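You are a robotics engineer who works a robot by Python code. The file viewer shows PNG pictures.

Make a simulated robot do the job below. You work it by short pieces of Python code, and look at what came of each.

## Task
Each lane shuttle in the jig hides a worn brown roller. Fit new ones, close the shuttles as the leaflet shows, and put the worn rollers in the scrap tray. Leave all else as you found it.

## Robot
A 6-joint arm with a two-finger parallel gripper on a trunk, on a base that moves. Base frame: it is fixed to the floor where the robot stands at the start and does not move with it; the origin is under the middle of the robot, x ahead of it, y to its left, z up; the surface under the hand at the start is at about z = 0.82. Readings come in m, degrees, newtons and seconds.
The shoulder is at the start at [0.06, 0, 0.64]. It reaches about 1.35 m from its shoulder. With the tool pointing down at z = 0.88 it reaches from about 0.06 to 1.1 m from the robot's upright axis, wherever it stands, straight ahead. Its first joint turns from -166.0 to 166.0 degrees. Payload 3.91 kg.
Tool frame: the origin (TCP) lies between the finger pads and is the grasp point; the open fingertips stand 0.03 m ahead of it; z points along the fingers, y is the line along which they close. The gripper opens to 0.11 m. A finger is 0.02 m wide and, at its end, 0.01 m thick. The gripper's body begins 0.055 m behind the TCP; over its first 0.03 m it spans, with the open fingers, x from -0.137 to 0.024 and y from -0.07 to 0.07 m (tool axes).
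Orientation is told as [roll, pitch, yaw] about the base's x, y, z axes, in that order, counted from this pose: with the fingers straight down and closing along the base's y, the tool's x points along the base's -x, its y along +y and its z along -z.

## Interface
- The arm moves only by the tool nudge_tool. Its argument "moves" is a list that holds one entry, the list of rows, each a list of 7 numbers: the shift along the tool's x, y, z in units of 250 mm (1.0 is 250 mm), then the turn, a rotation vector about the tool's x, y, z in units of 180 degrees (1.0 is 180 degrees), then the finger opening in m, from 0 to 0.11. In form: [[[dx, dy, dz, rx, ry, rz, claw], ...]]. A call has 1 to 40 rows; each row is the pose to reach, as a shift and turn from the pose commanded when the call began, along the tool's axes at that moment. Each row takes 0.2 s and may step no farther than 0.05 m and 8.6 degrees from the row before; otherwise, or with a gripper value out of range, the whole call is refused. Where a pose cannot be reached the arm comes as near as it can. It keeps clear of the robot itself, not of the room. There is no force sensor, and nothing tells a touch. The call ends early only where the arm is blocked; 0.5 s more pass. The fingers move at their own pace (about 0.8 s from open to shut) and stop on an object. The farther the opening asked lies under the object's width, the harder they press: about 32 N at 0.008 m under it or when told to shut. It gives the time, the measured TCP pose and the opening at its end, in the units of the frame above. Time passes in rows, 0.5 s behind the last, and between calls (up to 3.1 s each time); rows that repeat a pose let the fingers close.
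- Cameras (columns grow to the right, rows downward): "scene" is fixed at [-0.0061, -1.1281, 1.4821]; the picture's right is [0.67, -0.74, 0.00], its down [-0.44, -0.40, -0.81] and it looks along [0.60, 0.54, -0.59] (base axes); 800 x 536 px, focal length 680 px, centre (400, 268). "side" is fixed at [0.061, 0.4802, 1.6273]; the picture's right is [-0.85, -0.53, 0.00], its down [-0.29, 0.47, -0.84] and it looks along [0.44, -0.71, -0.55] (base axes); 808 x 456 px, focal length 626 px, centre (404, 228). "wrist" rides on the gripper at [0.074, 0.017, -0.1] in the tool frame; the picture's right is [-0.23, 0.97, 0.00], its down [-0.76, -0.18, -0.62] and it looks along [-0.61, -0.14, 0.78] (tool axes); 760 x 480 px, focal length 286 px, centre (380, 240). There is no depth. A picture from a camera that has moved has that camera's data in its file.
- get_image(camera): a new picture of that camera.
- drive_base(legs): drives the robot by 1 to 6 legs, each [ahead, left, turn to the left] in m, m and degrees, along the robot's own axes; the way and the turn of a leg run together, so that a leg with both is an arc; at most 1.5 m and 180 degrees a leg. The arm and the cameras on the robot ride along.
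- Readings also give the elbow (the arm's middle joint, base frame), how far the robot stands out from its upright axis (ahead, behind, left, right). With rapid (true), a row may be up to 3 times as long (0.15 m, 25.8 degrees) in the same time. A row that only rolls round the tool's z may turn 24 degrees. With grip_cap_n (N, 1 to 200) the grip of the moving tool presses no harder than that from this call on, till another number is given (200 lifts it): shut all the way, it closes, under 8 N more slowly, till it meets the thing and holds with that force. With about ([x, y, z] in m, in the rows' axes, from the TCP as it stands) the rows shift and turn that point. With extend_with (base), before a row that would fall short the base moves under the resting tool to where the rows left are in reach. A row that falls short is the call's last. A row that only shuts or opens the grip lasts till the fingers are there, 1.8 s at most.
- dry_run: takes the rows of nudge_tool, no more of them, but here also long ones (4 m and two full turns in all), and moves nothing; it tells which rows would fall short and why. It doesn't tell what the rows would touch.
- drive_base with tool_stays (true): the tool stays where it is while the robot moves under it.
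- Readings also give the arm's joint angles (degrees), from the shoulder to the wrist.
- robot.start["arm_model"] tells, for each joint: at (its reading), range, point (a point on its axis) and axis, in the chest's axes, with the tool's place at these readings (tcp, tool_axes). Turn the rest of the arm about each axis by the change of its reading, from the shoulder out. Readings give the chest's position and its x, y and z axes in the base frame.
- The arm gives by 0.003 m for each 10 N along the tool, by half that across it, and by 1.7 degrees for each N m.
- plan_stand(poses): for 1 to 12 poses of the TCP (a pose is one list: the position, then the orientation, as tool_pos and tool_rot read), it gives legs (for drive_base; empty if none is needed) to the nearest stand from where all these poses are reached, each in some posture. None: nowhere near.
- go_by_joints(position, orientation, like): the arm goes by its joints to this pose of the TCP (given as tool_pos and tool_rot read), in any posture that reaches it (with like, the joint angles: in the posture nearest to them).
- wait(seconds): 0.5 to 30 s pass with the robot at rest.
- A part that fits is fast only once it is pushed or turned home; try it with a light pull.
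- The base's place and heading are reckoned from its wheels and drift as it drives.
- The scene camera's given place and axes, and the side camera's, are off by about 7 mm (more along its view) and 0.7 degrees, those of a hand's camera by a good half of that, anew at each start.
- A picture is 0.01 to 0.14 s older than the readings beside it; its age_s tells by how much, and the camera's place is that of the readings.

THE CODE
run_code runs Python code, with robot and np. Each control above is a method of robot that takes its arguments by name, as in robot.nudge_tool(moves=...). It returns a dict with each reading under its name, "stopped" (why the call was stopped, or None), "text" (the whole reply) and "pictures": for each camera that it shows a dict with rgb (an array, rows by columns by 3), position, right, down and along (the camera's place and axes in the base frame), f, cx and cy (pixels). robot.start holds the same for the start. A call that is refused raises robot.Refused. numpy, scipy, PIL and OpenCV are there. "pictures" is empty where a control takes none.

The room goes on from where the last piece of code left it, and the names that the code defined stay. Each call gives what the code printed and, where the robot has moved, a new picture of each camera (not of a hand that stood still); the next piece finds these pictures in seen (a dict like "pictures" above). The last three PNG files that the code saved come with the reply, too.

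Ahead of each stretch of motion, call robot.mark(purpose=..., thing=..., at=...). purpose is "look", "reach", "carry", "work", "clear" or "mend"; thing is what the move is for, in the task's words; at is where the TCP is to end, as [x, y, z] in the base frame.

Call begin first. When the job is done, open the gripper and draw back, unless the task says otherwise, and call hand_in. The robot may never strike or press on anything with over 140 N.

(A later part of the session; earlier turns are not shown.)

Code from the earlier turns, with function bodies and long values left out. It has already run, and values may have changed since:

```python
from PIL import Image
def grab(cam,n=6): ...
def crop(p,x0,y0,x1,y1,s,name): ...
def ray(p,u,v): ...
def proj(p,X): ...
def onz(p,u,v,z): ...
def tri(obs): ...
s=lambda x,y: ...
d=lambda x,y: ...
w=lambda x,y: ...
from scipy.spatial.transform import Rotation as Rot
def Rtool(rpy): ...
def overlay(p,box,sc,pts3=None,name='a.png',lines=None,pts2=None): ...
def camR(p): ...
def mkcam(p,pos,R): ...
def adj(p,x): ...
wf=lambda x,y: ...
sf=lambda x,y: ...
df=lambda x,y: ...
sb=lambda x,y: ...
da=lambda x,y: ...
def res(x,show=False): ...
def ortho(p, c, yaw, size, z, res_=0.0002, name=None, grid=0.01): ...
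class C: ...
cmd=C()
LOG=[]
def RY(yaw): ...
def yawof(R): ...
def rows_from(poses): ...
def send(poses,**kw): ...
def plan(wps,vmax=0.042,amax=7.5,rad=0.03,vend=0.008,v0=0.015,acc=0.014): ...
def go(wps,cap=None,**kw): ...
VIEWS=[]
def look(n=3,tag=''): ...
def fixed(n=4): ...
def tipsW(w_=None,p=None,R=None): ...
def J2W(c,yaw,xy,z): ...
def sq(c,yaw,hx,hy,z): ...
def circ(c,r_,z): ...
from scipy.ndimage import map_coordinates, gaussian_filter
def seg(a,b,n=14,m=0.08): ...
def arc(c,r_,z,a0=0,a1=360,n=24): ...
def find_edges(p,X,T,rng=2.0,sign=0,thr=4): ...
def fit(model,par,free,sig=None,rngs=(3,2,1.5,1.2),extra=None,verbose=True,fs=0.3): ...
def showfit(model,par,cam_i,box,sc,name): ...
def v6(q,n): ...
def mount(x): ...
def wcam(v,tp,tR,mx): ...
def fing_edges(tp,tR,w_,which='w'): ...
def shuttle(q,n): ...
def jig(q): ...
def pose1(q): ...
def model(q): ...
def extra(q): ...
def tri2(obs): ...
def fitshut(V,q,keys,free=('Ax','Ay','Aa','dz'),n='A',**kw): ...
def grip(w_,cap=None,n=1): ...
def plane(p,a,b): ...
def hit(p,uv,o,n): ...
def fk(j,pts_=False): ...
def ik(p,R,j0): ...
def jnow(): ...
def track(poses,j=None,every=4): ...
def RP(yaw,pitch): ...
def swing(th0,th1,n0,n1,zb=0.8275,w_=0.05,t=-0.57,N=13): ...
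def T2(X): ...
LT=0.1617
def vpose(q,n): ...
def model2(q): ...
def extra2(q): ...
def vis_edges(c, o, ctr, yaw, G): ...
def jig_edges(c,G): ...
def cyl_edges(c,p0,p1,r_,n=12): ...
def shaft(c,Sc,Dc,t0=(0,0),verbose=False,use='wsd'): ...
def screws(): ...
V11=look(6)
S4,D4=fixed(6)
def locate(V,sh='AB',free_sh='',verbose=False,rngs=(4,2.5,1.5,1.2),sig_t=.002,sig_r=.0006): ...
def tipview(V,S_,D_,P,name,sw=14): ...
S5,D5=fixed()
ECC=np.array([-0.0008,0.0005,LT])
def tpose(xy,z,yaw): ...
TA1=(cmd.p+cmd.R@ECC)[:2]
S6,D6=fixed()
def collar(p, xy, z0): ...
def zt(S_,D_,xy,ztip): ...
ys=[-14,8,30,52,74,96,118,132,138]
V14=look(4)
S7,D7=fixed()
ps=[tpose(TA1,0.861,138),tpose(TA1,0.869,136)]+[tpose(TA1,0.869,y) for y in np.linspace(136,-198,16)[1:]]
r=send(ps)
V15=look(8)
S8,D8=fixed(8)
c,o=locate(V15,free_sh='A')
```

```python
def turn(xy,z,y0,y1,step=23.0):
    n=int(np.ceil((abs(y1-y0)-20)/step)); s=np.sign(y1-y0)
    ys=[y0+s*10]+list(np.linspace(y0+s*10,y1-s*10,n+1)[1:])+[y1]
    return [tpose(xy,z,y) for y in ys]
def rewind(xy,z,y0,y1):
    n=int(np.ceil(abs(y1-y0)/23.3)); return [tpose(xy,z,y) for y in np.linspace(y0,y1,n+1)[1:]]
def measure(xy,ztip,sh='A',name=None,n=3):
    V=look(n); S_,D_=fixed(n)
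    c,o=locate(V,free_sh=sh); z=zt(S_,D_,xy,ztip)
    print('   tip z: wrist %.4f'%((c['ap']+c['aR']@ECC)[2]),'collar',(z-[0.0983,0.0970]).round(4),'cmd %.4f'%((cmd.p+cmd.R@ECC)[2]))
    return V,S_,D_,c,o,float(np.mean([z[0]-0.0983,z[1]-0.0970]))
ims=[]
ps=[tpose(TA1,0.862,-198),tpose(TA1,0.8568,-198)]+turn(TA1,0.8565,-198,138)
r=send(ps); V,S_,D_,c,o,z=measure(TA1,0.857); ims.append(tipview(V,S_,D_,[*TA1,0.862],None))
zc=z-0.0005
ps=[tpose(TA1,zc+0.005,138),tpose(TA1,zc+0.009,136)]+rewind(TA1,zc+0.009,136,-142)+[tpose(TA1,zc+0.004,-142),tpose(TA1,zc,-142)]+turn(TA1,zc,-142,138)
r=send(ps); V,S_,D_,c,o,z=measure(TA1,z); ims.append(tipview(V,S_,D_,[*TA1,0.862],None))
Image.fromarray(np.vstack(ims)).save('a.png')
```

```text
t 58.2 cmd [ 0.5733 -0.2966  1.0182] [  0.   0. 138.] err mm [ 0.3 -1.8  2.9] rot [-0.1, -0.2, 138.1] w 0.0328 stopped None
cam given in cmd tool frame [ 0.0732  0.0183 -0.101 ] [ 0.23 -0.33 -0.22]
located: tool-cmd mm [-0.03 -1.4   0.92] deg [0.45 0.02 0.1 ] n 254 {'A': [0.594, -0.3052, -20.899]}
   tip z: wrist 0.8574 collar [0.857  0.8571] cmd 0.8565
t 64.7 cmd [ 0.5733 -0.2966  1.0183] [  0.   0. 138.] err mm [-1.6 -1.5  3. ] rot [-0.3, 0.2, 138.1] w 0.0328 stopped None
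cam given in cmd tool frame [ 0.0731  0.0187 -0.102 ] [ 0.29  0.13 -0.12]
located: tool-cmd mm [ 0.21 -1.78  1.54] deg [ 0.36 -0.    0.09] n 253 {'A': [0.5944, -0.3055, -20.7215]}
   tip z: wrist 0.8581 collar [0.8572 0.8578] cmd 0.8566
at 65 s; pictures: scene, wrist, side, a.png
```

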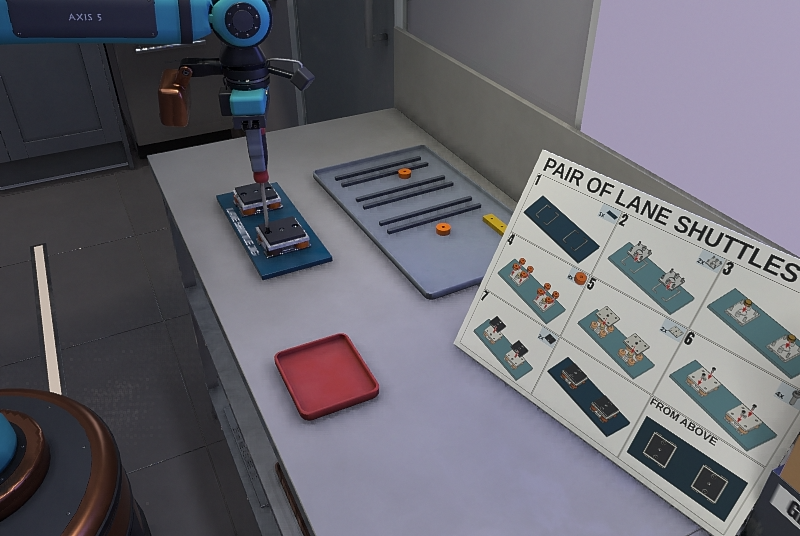

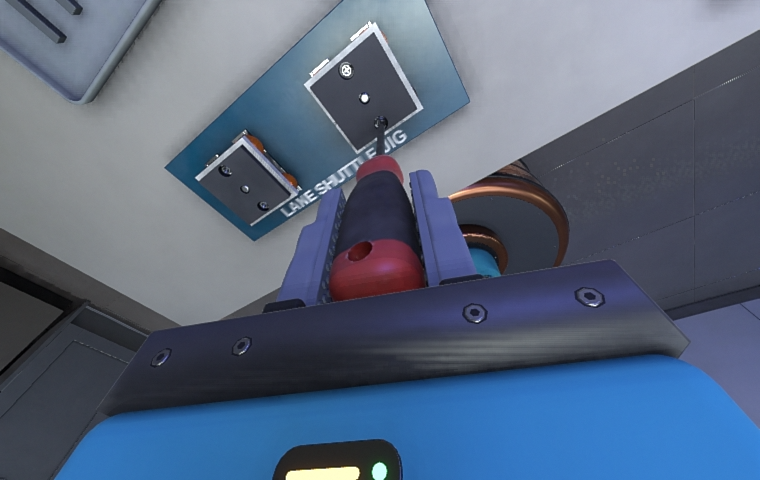

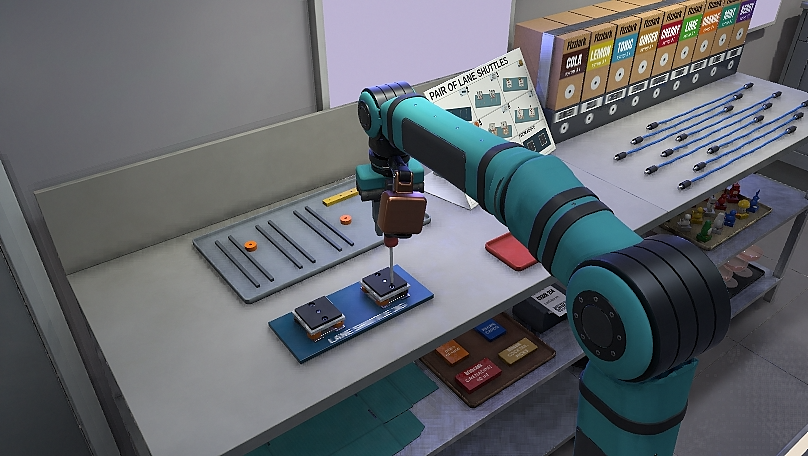

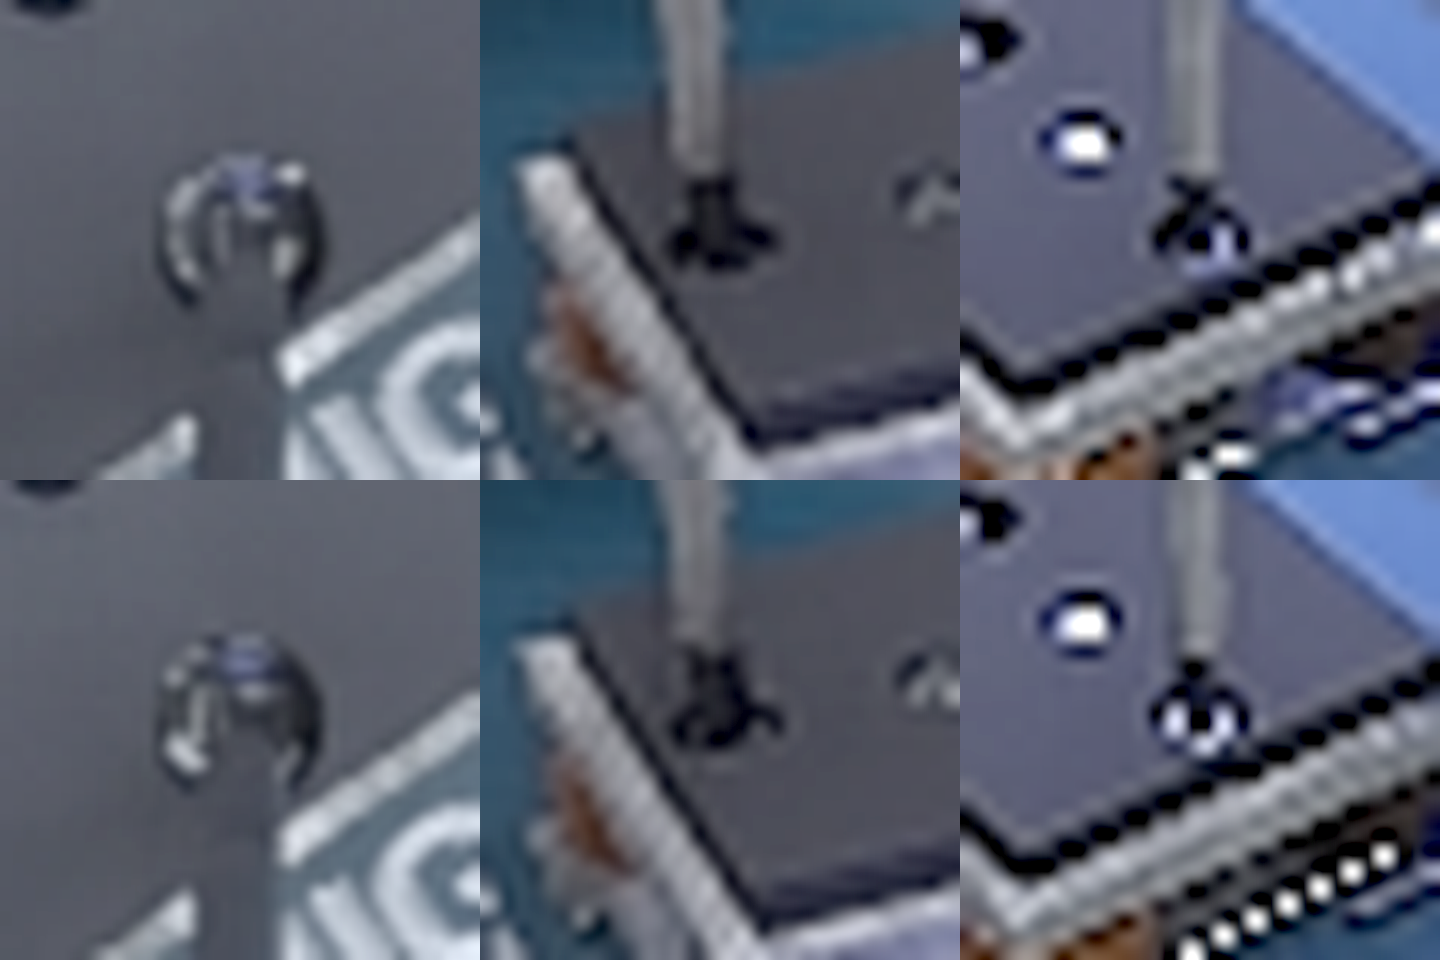

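```python
import time,io,contextlib
def quiet(f,*a,**k):
    b=io.StringIO()
    with contextlib.redirect_stdout(b): o=f(*a,**k)
    return o
def stroke_out(xy,z,ya=-142,yb=138,press=0.0009):
    zc=z-press
    ps=[tpose(xy,zc+0.005,yb),tpose(xy,zc+0.009,yb-2)]+rewind(xy,zc+0.009,yb-2,ya)+[tpose(xy,zc+0.004,ya),tpose(xy,zc,ya)]+turn(xy,zc,ya,yb)
    return quiet(send,ps)
def meas(xy,z,sh='A'):
    V,S_,D_,c,o,zc=quiet(measure,xy,z,sh)
    zw=(c['ap']+c['aR']@ECC)[2]; r=LOG[-1]['r']
    print('t',r['clock'],'tip z wrist %.5f collar %.4f cmd %.4f'%(zw,zc,(cmd.p+cmd.R@ECC)[2]),'d',(v6(o,'t')[:3]*1e3).round(1),np.degrees(v6(o,'t')[3:]).round(2),sh,np.round([o[sh+'x'],o[sh+'y'],o[sh+'a']],4),'w',r['width'],r['stopped'])
    return zw,tipview(V,S_,D_,[*xy,0.863],None)
HZ={'A1':[0.8569,0.8574,0.8581]}
ims=[];t0=time.time()
for i in range(4):
    z=HZ['A1'][-1]; r=stroke_out(TA1,z); zw,im=meas(TA1,z); HZ['A1'].append(zw); ims.append(im)
    if r['stopped'] or not 0.00025<zw-z<0.0012: break
print(time.time()-t0)
Image.fromarray(np.vstack(ims[-2:])).save('a.png')
```

```text
t 71.3 tip z wrist 0.85863 collar 0.8585 cmd 0.8572 d [ 0.3 -1.1  1.4] [0.11 0.03 0.12] A [  0.5943  -0.3055 -20.8041] w 0.0328 None
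t 77.9 tip z wrist 0.85916 collar 0.8590 cmd 0.8577 d [ 0.2 -0.9  1.4] [0.02 0.03 0.11] A [  0.5943  -0.3056 -20.7875] w 0.0328 None
t 84.4 tip z wrist 0.85946 collar 0.8594 cmd 0.8583 d [ 0.2 -1.1  1.2] [0.22 0.01 0.06] A [  0.594   -0.3053 -21.0591] w 0.0327 None
t 91.0 tip z wrist 0.85736 collar 0.8556 cmd 0.8586 d [-0.9  0.8 -1.2] [ 0.03  0.   -1.64] A [  0.5936  -0.3053 -20.3408] w 0.0001 None
112.19967794418335
at 91 s; pictures: scene, wrist, side, a.png
```

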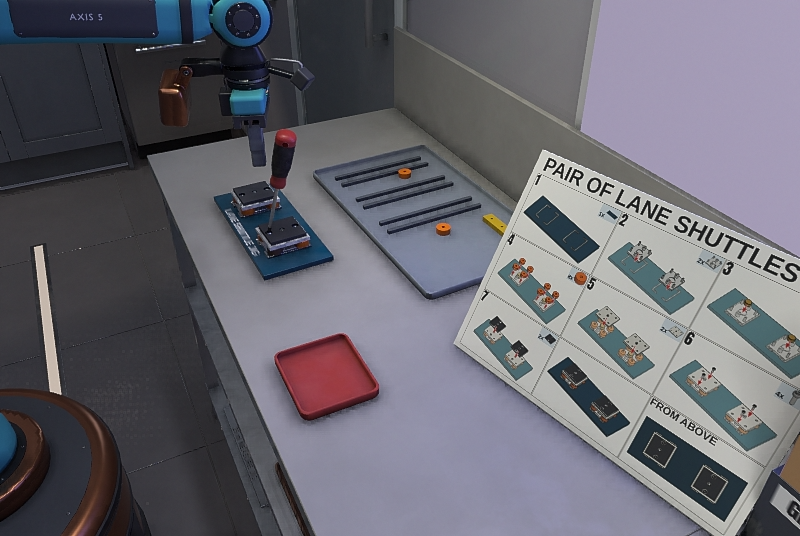

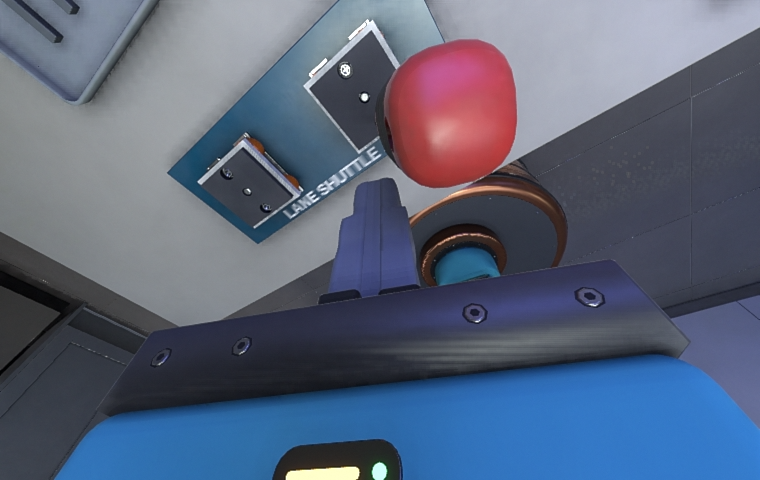

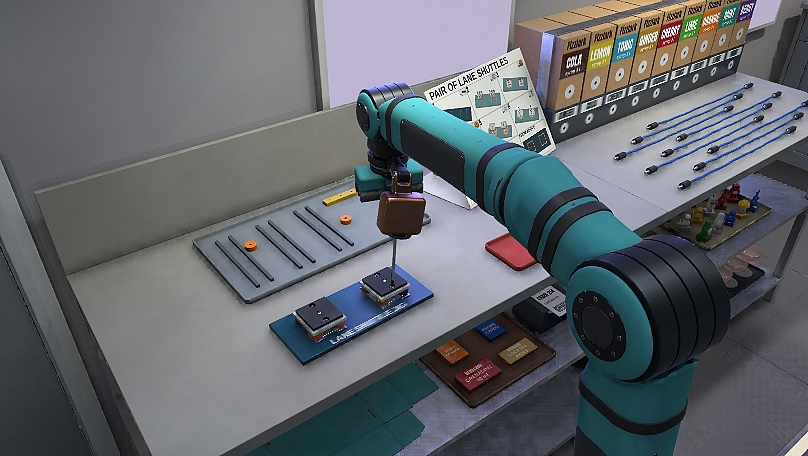

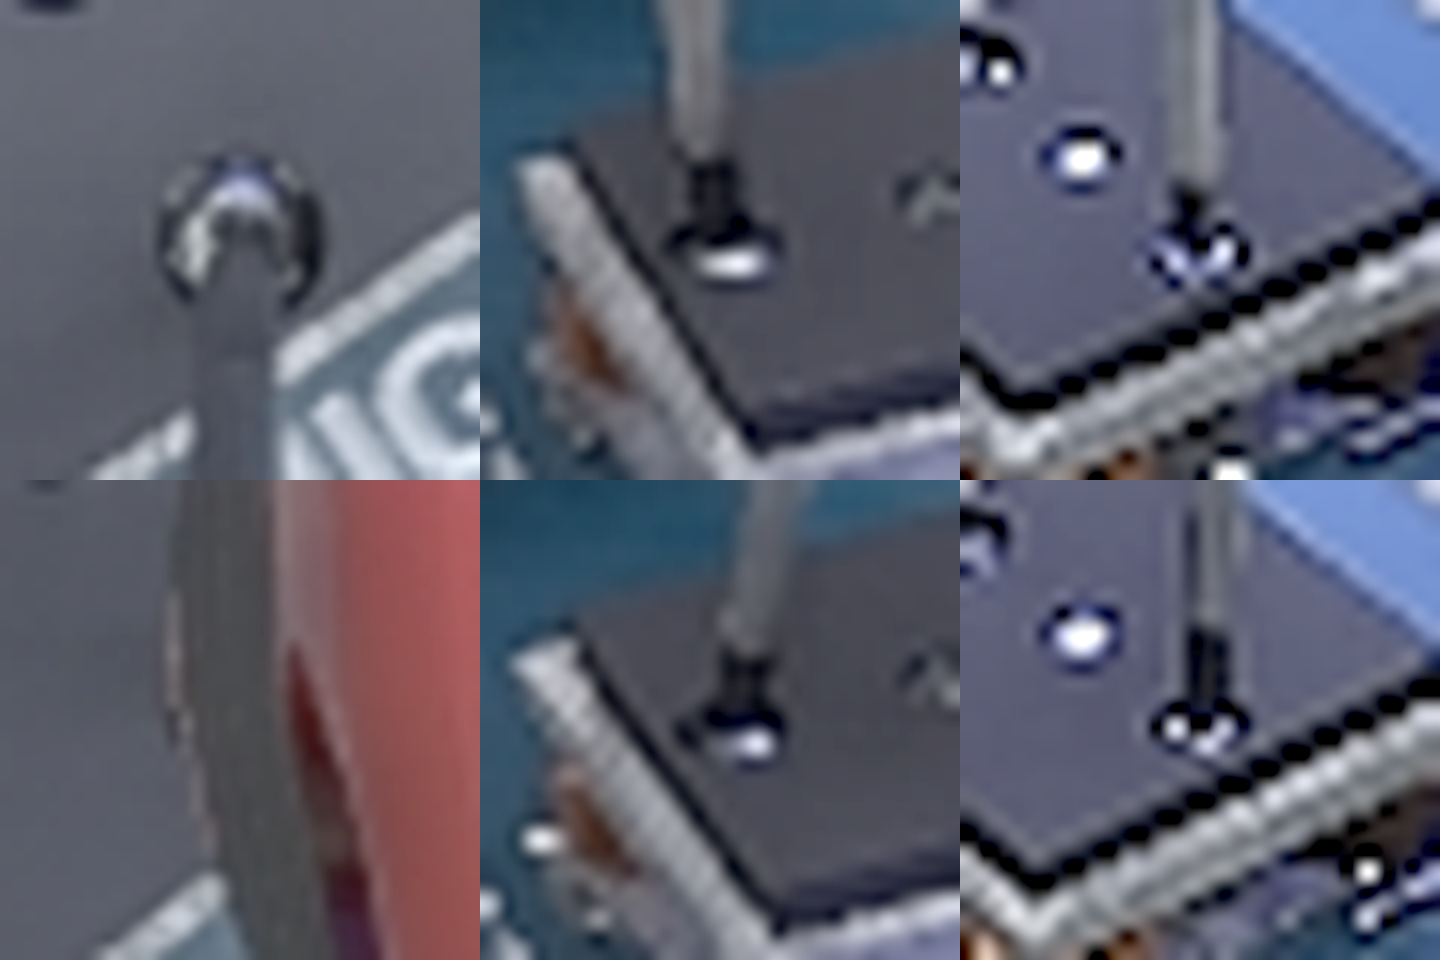

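```python
print(LOG[-1]['r']['text'])
V16=look(2); S9,D9=fixed(4)
print(np.abs(V16['rgb'].astype(int)-VIEWS[-2]['rgb']).mean())
crop(S9,205,70,345,280,6,'a.png'); crop(D9,340,150,450,320,7,'b.png'); crop(V16,280,0,560,300,4,'c.png')
```

```text
clock: 91.0
tool_pos: [0.5741, -0.2961, 1.02]
tool_rot: [0.1, -0.1, 137.9]
width: 0.0001
joint angles: [30.0, -0.5, 0.0, 95.9, -0.1, 84.5, -168.0]
elbow: [0.0933, -0.0202, 1.2328]
joints allow a turn about the tool's z of: [340.0, 0.0]
robot x, y, heading: [0.0014, -0.0013, 0.2]
stands out: [0.639, 0.305, 0.305, 0.385]
chest position: [0.0613, -0.0007, 0.6391]
chest axes: [[1.0, 0.0, -0.0027], [0.0, 1.0, 0.001], [0.0027, -0.001, 1.0]]
cam given in cmd tool frame [ 0.073   0.0168 -0.0997] [-0.09 -0.17  0.04]
2.4184283625730996
at 91 s; pictures: a.png, b.png, c.png
```

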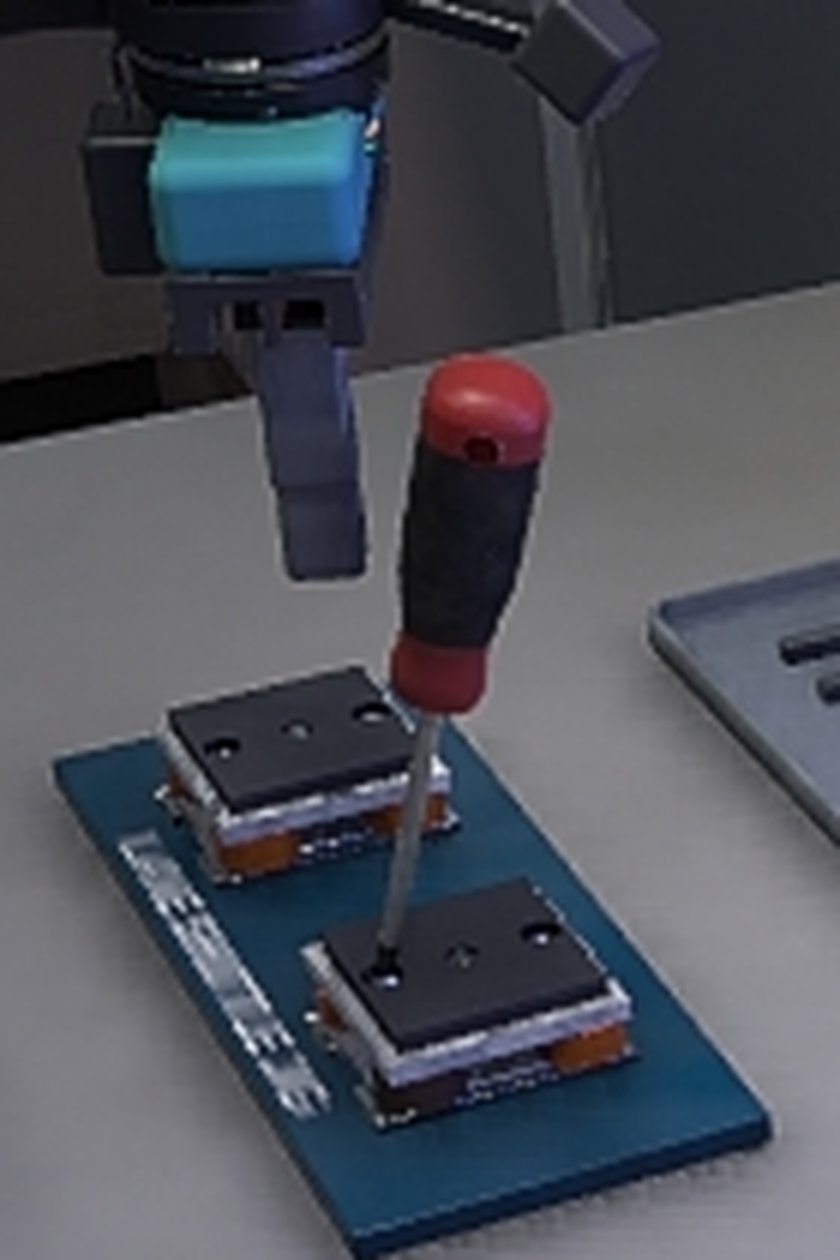

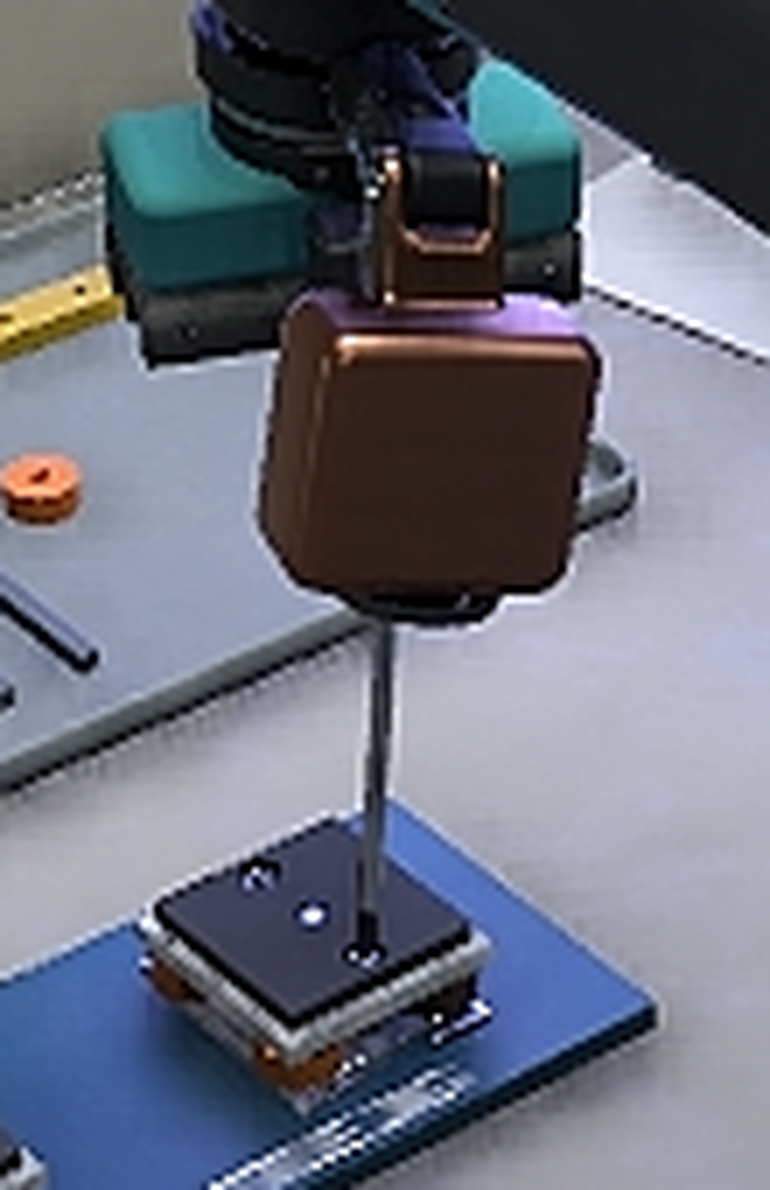

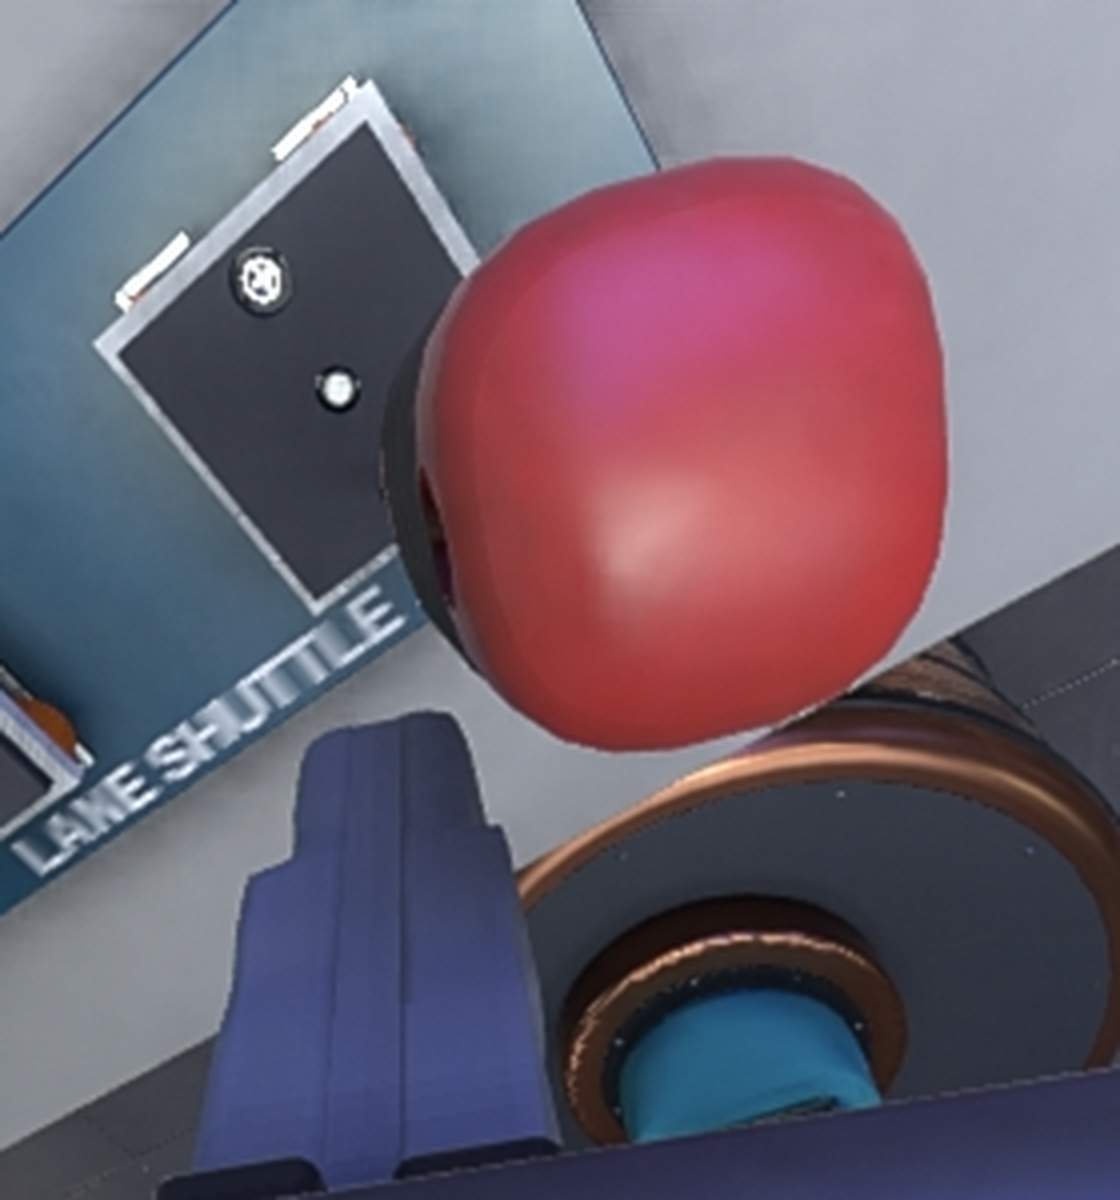

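```python
def redc(p,box):
    x0,y0,x1,y1=box; im=p['rgb'][y0:y1,x0:x1].astype(int); m=(im[...,0]-im[...,1]>45)
    ys,xs=np.nonzero(m); return round(xs.mean()+x0,2),round(ys.mean()+y0,2),m.sum()
for cam,box in(('scene',(268,120,310,152)),('wrist',(370,20,540,160))):
    print(cam,'seen',seen[cam]['age_s'],redc(seen[cam],box))
    for i in range(6):
        rr=robot.get_image(camera=cam); p=rr['pictures'][cam]; print(p['age_s'],rr.get('clock'),redc(p,box))
print(rr['text'])
print(LOG[-2]['r']['text'])
crop(VIEWS[-3],280,60,500,320,4.5,'a.png'); crop(V14,280,60,500,320,4.5,'b.png')
```

```text
scene seen 0.085 (np.float64(285.58), np.float64(136.7), np.int64(267))
0.085 None (np.float64(285.58), np.float64(136.7), np.int64(267))
0.085 None (np.float64(285.62), np.float64(136.72), np.int64(268))
0.085 None (np.float64(285.65), np.float64(136.7), np.int64(267))
0.085 None (np.float64(285.63), np.float64(136.65), np.int64(265))
0.085 None (np.float64(285.58), np.float64(136.7), np.int64(267))
0.085 None (np.float64(285.55), np.float64(136.67), np.int64(266))
wrist seen 0.048 (np.float64(454.02), np.float64(103.65), np.int64(13397))
0.048 None (np.float64(454.05), np.float64(103.63), np.int64(13387))
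0.048 None (np.float64(453.93), np.float64(103.63), np.int64(13435))
0.048 None (np.float64(453.95), np.float64(103.64), np.int64(13430))
0.048 None (np.float64(454.13), np.float64(103.64), np.int64(13343))
0.048 None (np.float64(454.14), np.float64(103.65), np.int64(13338))
0.048 None (np.float64(453.86), np.float64(103.63), np.int64(13455))
taken
clock: 84.4
tool_pos: [0.5723, -0.2963, 1.0218]
tool_rot: [-0.2, 0.0, 138.0]
width: 0.0327
joint angles: [30.2, -0.6, 0.0, 95.8, 0.1, 84.5, -168.2]
elbow: [0.0933, -0.0202, 1.2328]
joints allow a turn about the tool's z of: [340.0, 0.0]
robot x, y, heading: [0.0014, -0.0013, 0.2]
stands out: [0.638, 0.305, 0.305, 0.385]
chest position: [0.0611, -0.0007, 0.6391]
chest axes: [[1.0, 0.0, -0.0024], [0.0, 1.0, 0.0009], [0.0024, -0.0009, 1.0]]
at 91 s; pictures: a.png, b.png
```

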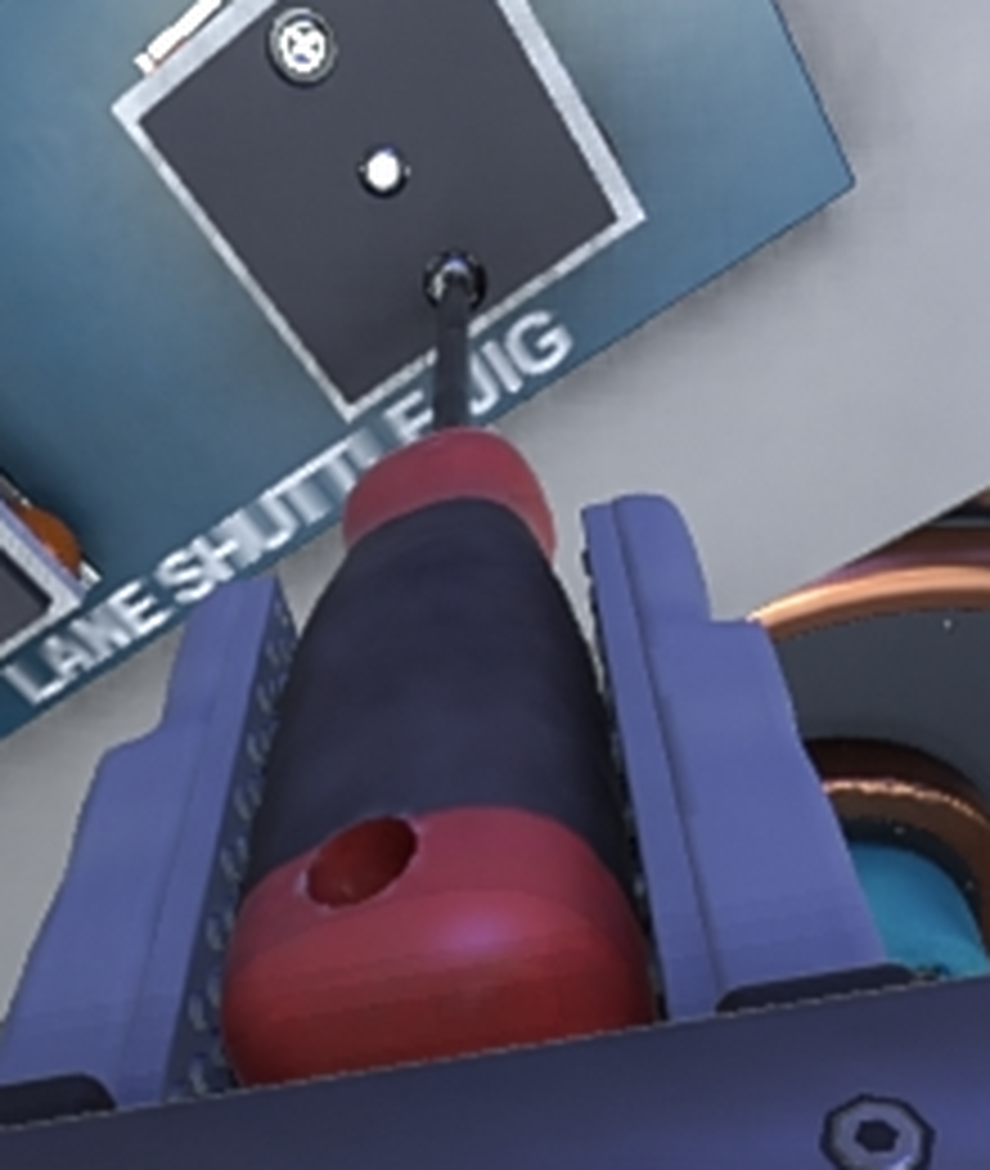

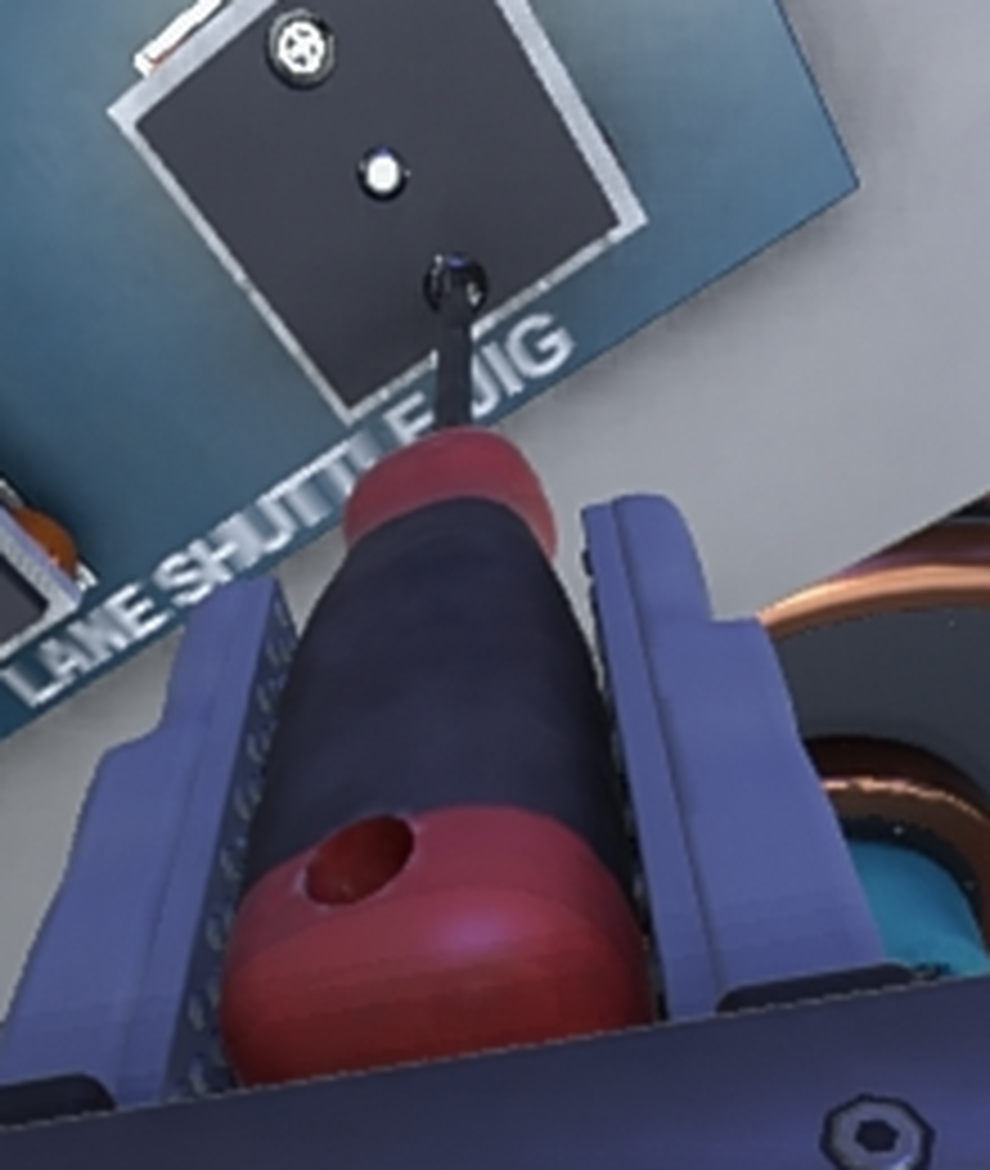

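```python
print(seen['side']['age_s'])
sa=lambda x,y:(205+x/6,70+y/6); dd=lambda x,y:(340+x/7,150+y/7); ww=lambda x,y:(280+x/4,y/4)
o1,n1=plane(S9,sa(390,945),sa(434,715)); o2,n2=plane(D9,dd(370,912),dd(383,630))
ax=np.cross(n1,n2); ax/=np.linalg.norm(ax); ax*=np.sign(ax[2]); print('axis S+D',ax,np.degrees(np.arccos(ax[2])))
pb=hit(S9,sa(390,945),o2,n2); pc=hit(S9,sa(437,700),o2,n2); print('black boundary',pb,'collar',pc,'rear',hit(S9,sa(488,385),o2,n2))
X,e=tri([(S9,*sa(487,405)),(V16,*ww(683,452))]); print('cap centre S+W',X,e,T2(X))
print('cap centre S+D',hit(S9,sa(487,405),o2,n2), proj(V16,hit(S9,sa(487,405),o2,n2)),ww(683,452))
print('range by size',0.031/(525/4/286.4), np.linalg.norm(X-V16['position']))
crop(S9,255,205,285,245,28,'a.png'); crop(D9,377,270,407,300,30,'b.png')
```

```text
0.07
axis S+D [ 0.1067 -0.2673  0.9577] 16.726191940010395
black boundary [ 0.5731 -0.3017  0.8737] collar [ 0.5823 -0.3245  0.9553] rear [ 0.5915 -0.3487  1.0492]
cap centre S+W [ 0.5893 -0.3508  1.0451] [array([0.3, 0.1]), array([0.1, 1.9])] [ 0.0482  0.0296 -0.0248]
cap centre S+D [ 0.5912 -0.3477  1.0436] [435.2379 119.6289] (450.75, 113.0)
range by size 0.06764495238095238 0.0763766780756824
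at 91 s; pictures: a.png, b.png
```

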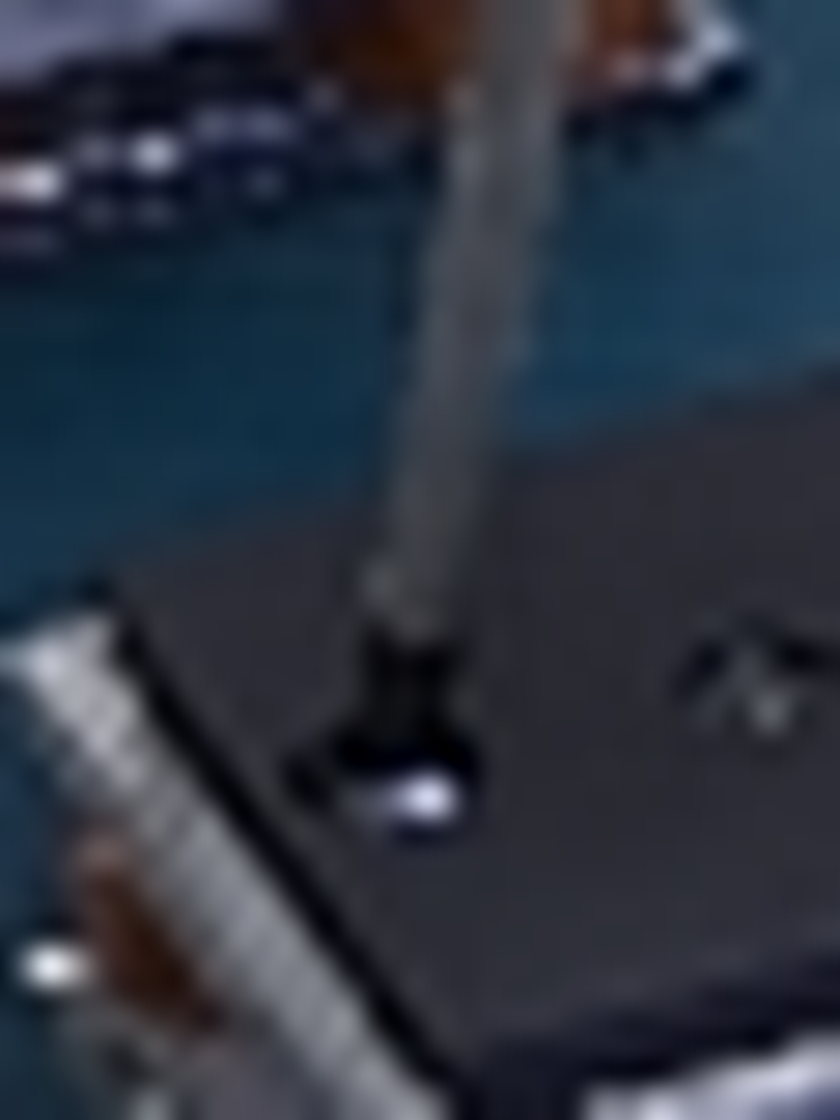

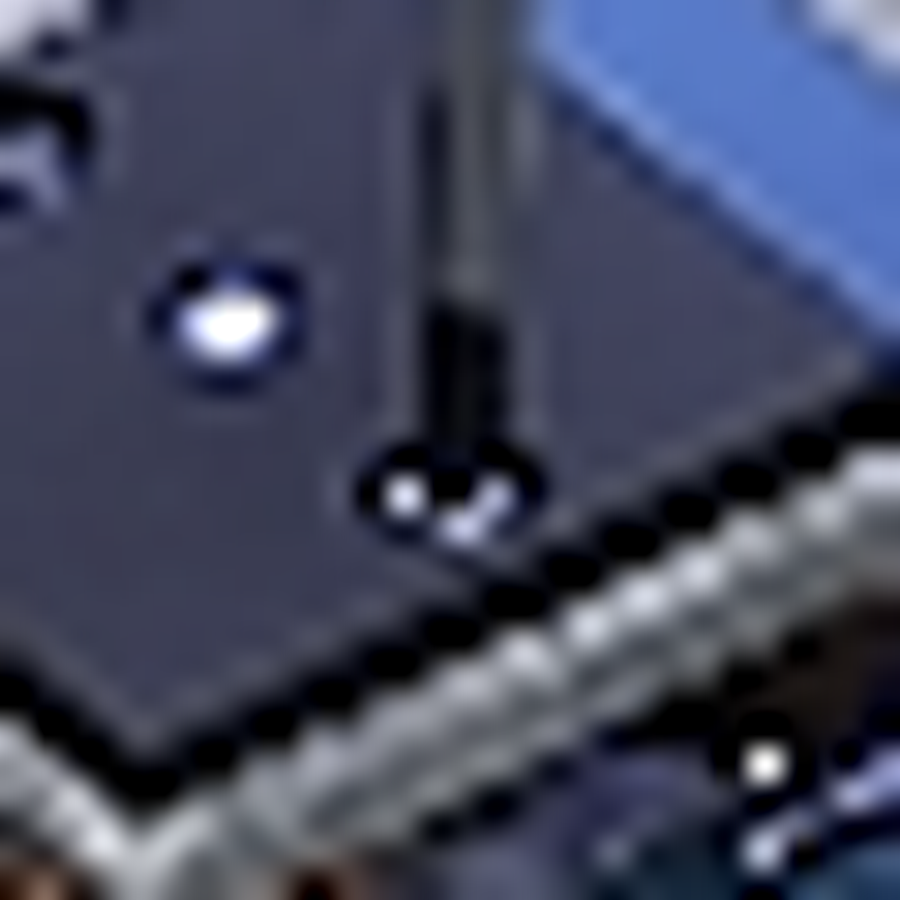

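```python
robot.mark(purpose='mend',thing='screwdriver, slipped from the grip',at=[0.588,-0.339,1.015])
r=robot.wait(seconds=0.5); print(r['text'])
V17=look(3); S10,D10=fixed(4)
print(redc(S10,(268,120,310,152)),redc(V17,(370,20,540,160)))
crop(S10,205,70,345,280,6,'a.png')
```

```text
clock: 91.5
tool_pos: [0.5743, -0.2962, 1.02]
tool_rot: [0.0, -0.2, 137.9]
width: 0.0001
joint angles: [30.1, -0.5, 0.0, 95.9, 0.0, 84.6, -168.0]
elbow: [0.0968, -0.023, 1.2315]
robot x, y, heading: [0.0014, -0.0013, 0.2]
stands out: [0.639, 0.305, 0.305, 0.385]
chest position: [0.0613, -0.0008, 0.6391]
chest axes: [[1.0, 0.0, -0.0027], [0.0, 1.0, 0.001], [0.0027, -0.001, 1.0]]
cam given in cmd tool frame [ 0.0735  0.0168 -0.1   ] [ 0.1  -0.29  0.1 ]
(np.float64(286.33), np.float64(136.77), np.int64(268)) (np.float64(454.81), np.float64(101.85), np.int64(13767))
at 92 s; pictures: scene, wrist, side, a.png
```

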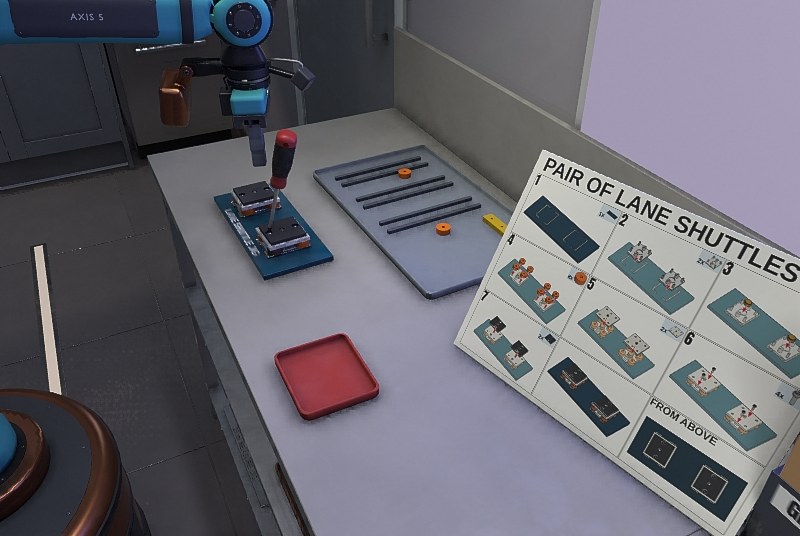

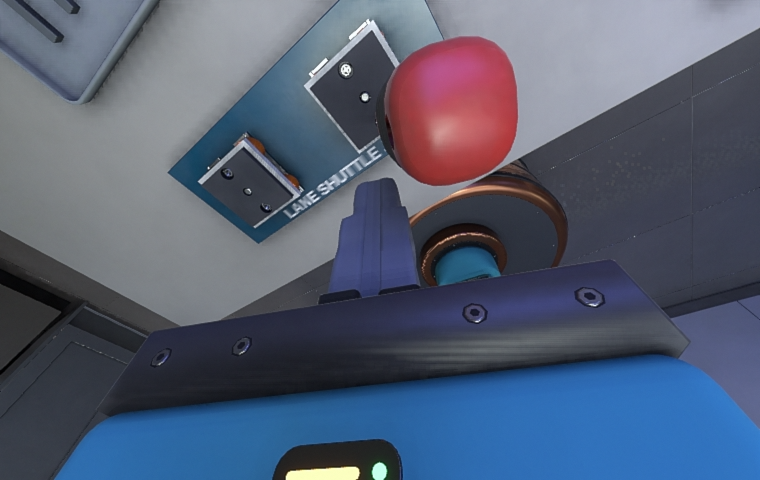

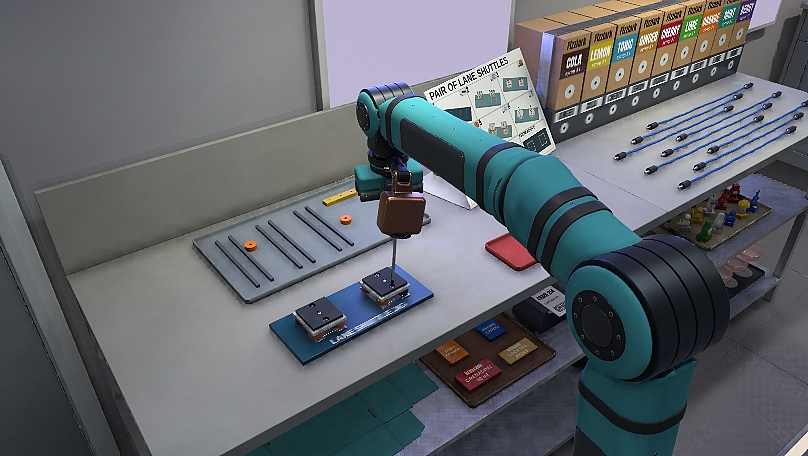

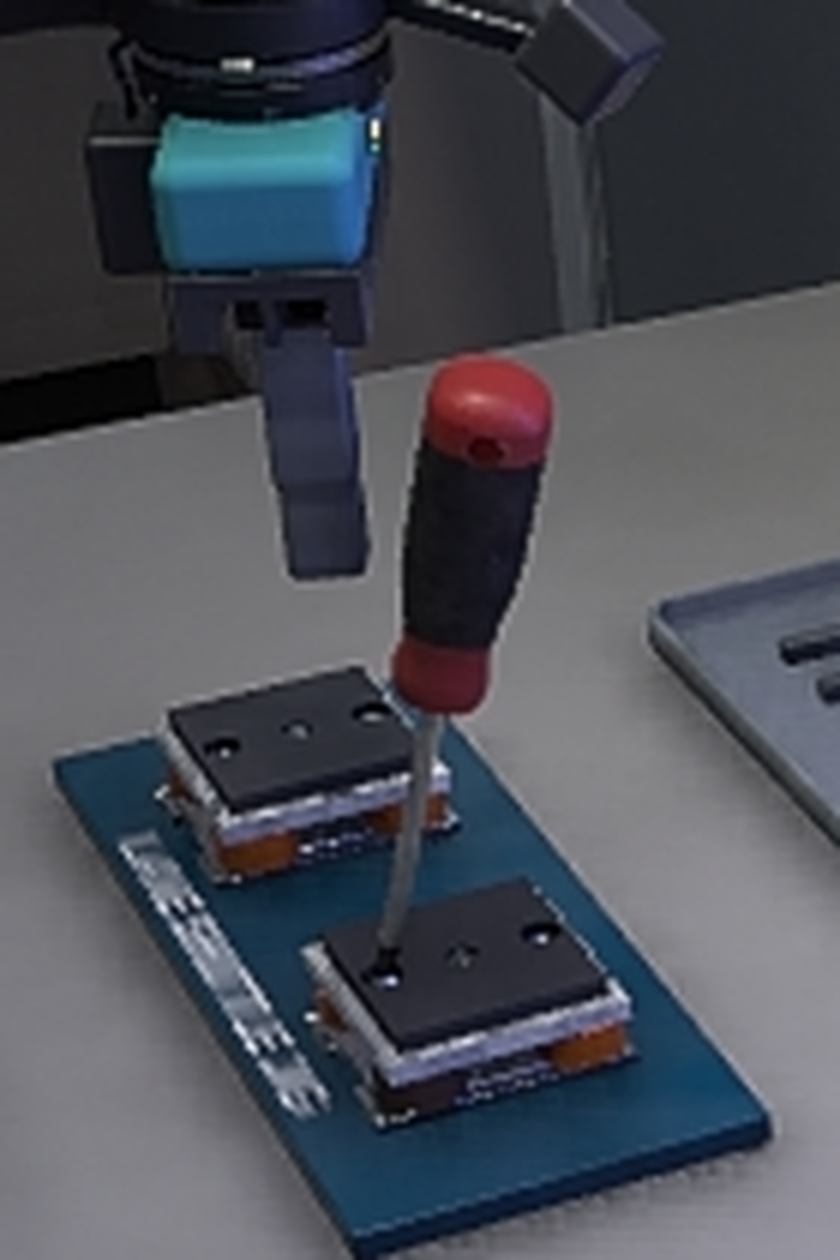

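```python
X,e=tri([(S10,*sa(490,405)),(V17,452.5,111)]); print(X,e)
bb=np.array([0.5731,-0.3017,0.8737]); Xp=X+0.003*cmd.R[:,0]
axd=(Xp-bb)/np.linalg.norm(Xp-bb); tipd=bb-0.0125*axd; print(axd,tipd)
Rb=cmd.R.copy(); zt_=Rb.T@(-axd); print('driver z in tool',zt_)
ay=np.degrees(np.arcsin(zt_[0])); axx=np.degrees(np.arctan2(-zt_[1],zt_[2])); print(axx,ay)
def lean(a,b,w_,L=LT):
    R=Rb@Rot.from_euler('x',a,degrees=True).as_matrix()@Rot.from_euler('y',b,degrees=True).as_matrix()
    return (tipd-R[:,2]*L,R,w_)
ps=[lean(axx*.4,0,.08),lean(axx*.8,ay*.03,.08),lean(axx,ay*.12,.08),lean(axx,ay*.45,.08),lean(axx,ay*.8,.07),lean(axx,ay,.056)]
for p,R,w_ in ps: print([((tipd+axd*s-p)@R).round(3).tolist() for s in(.13,.2)])
track(ps,every=1)
d_=robot.dry_run(moves=[rows_from(ps)])['text']; print(d_)
```

```text
[ 0.5895 -0.3515  1.0453] [array([0.2, 0. ]), array([0.1, 1.1])]
[ 0.1034 -0.2877  0.9521] [ 0.5718 -0.2981  0.8618]
driver z in tool [-0.2694 -0.1446  0.9521]
8.636346884685706 -15.626848194163683
[[0.035, 0.011, 0.037], [0.054, 0.017, -0.03]]
[[0.034, 0.004, 0.036], [0.052, 0.006, -0.031]]
[[0.031, -0.0, 0.035], [0.048, -0.0, -0.033]]
[[0.019, -0.0, 0.033], [0.03, -0.0, -0.036]]
[[0.007, 0.0, 0.032], [0.011, -0.0, -0.038]]
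[[-0.0, -0.0, 0.032], [-0.0, -0.0, -0.038]]
0 [ 0.565 -0.305  1.023] [  32.   -1.   96.    3.   84. -171.] dj 4 
1 [ 0.56  -0.313  1.022] [  34.   -1.   96.    7.   84. -173.] dj 4 BAD
2 [ 0.56  -0.32   1.022] [  36.    0.   96.    9.   85. -175.] dj 2 BAD
3 [ 0.57  -0.329  1.02 ] [  36.    3.   92.    9.   91. -175.] dj 5 BAD
4 [ 0.582 -0.339  1.018] [  36.    7.   89.   10.   96. -175.] dj 5 BAD
5 [ 0.589 -0.345  1.016] [  36.    8.   87.   10.   99. -175.] dj 3 BAD
would fall short: row 3, 4, 5, 6 (row 3: joint 6 at its end (1 is at the shoulder); short by 0.007 m and 2.0 degrees; no clear posture reaches the last pose from here; it does with the base -0.071 m ahead and -0.071 to the left; it does with the tool turned by [11.0, -9.0, -4.0] degrees about the base axes; with extend_with the robot looks for a place from which the rows are in reach)
at 92 s; pictures: scene, wrist, side
```

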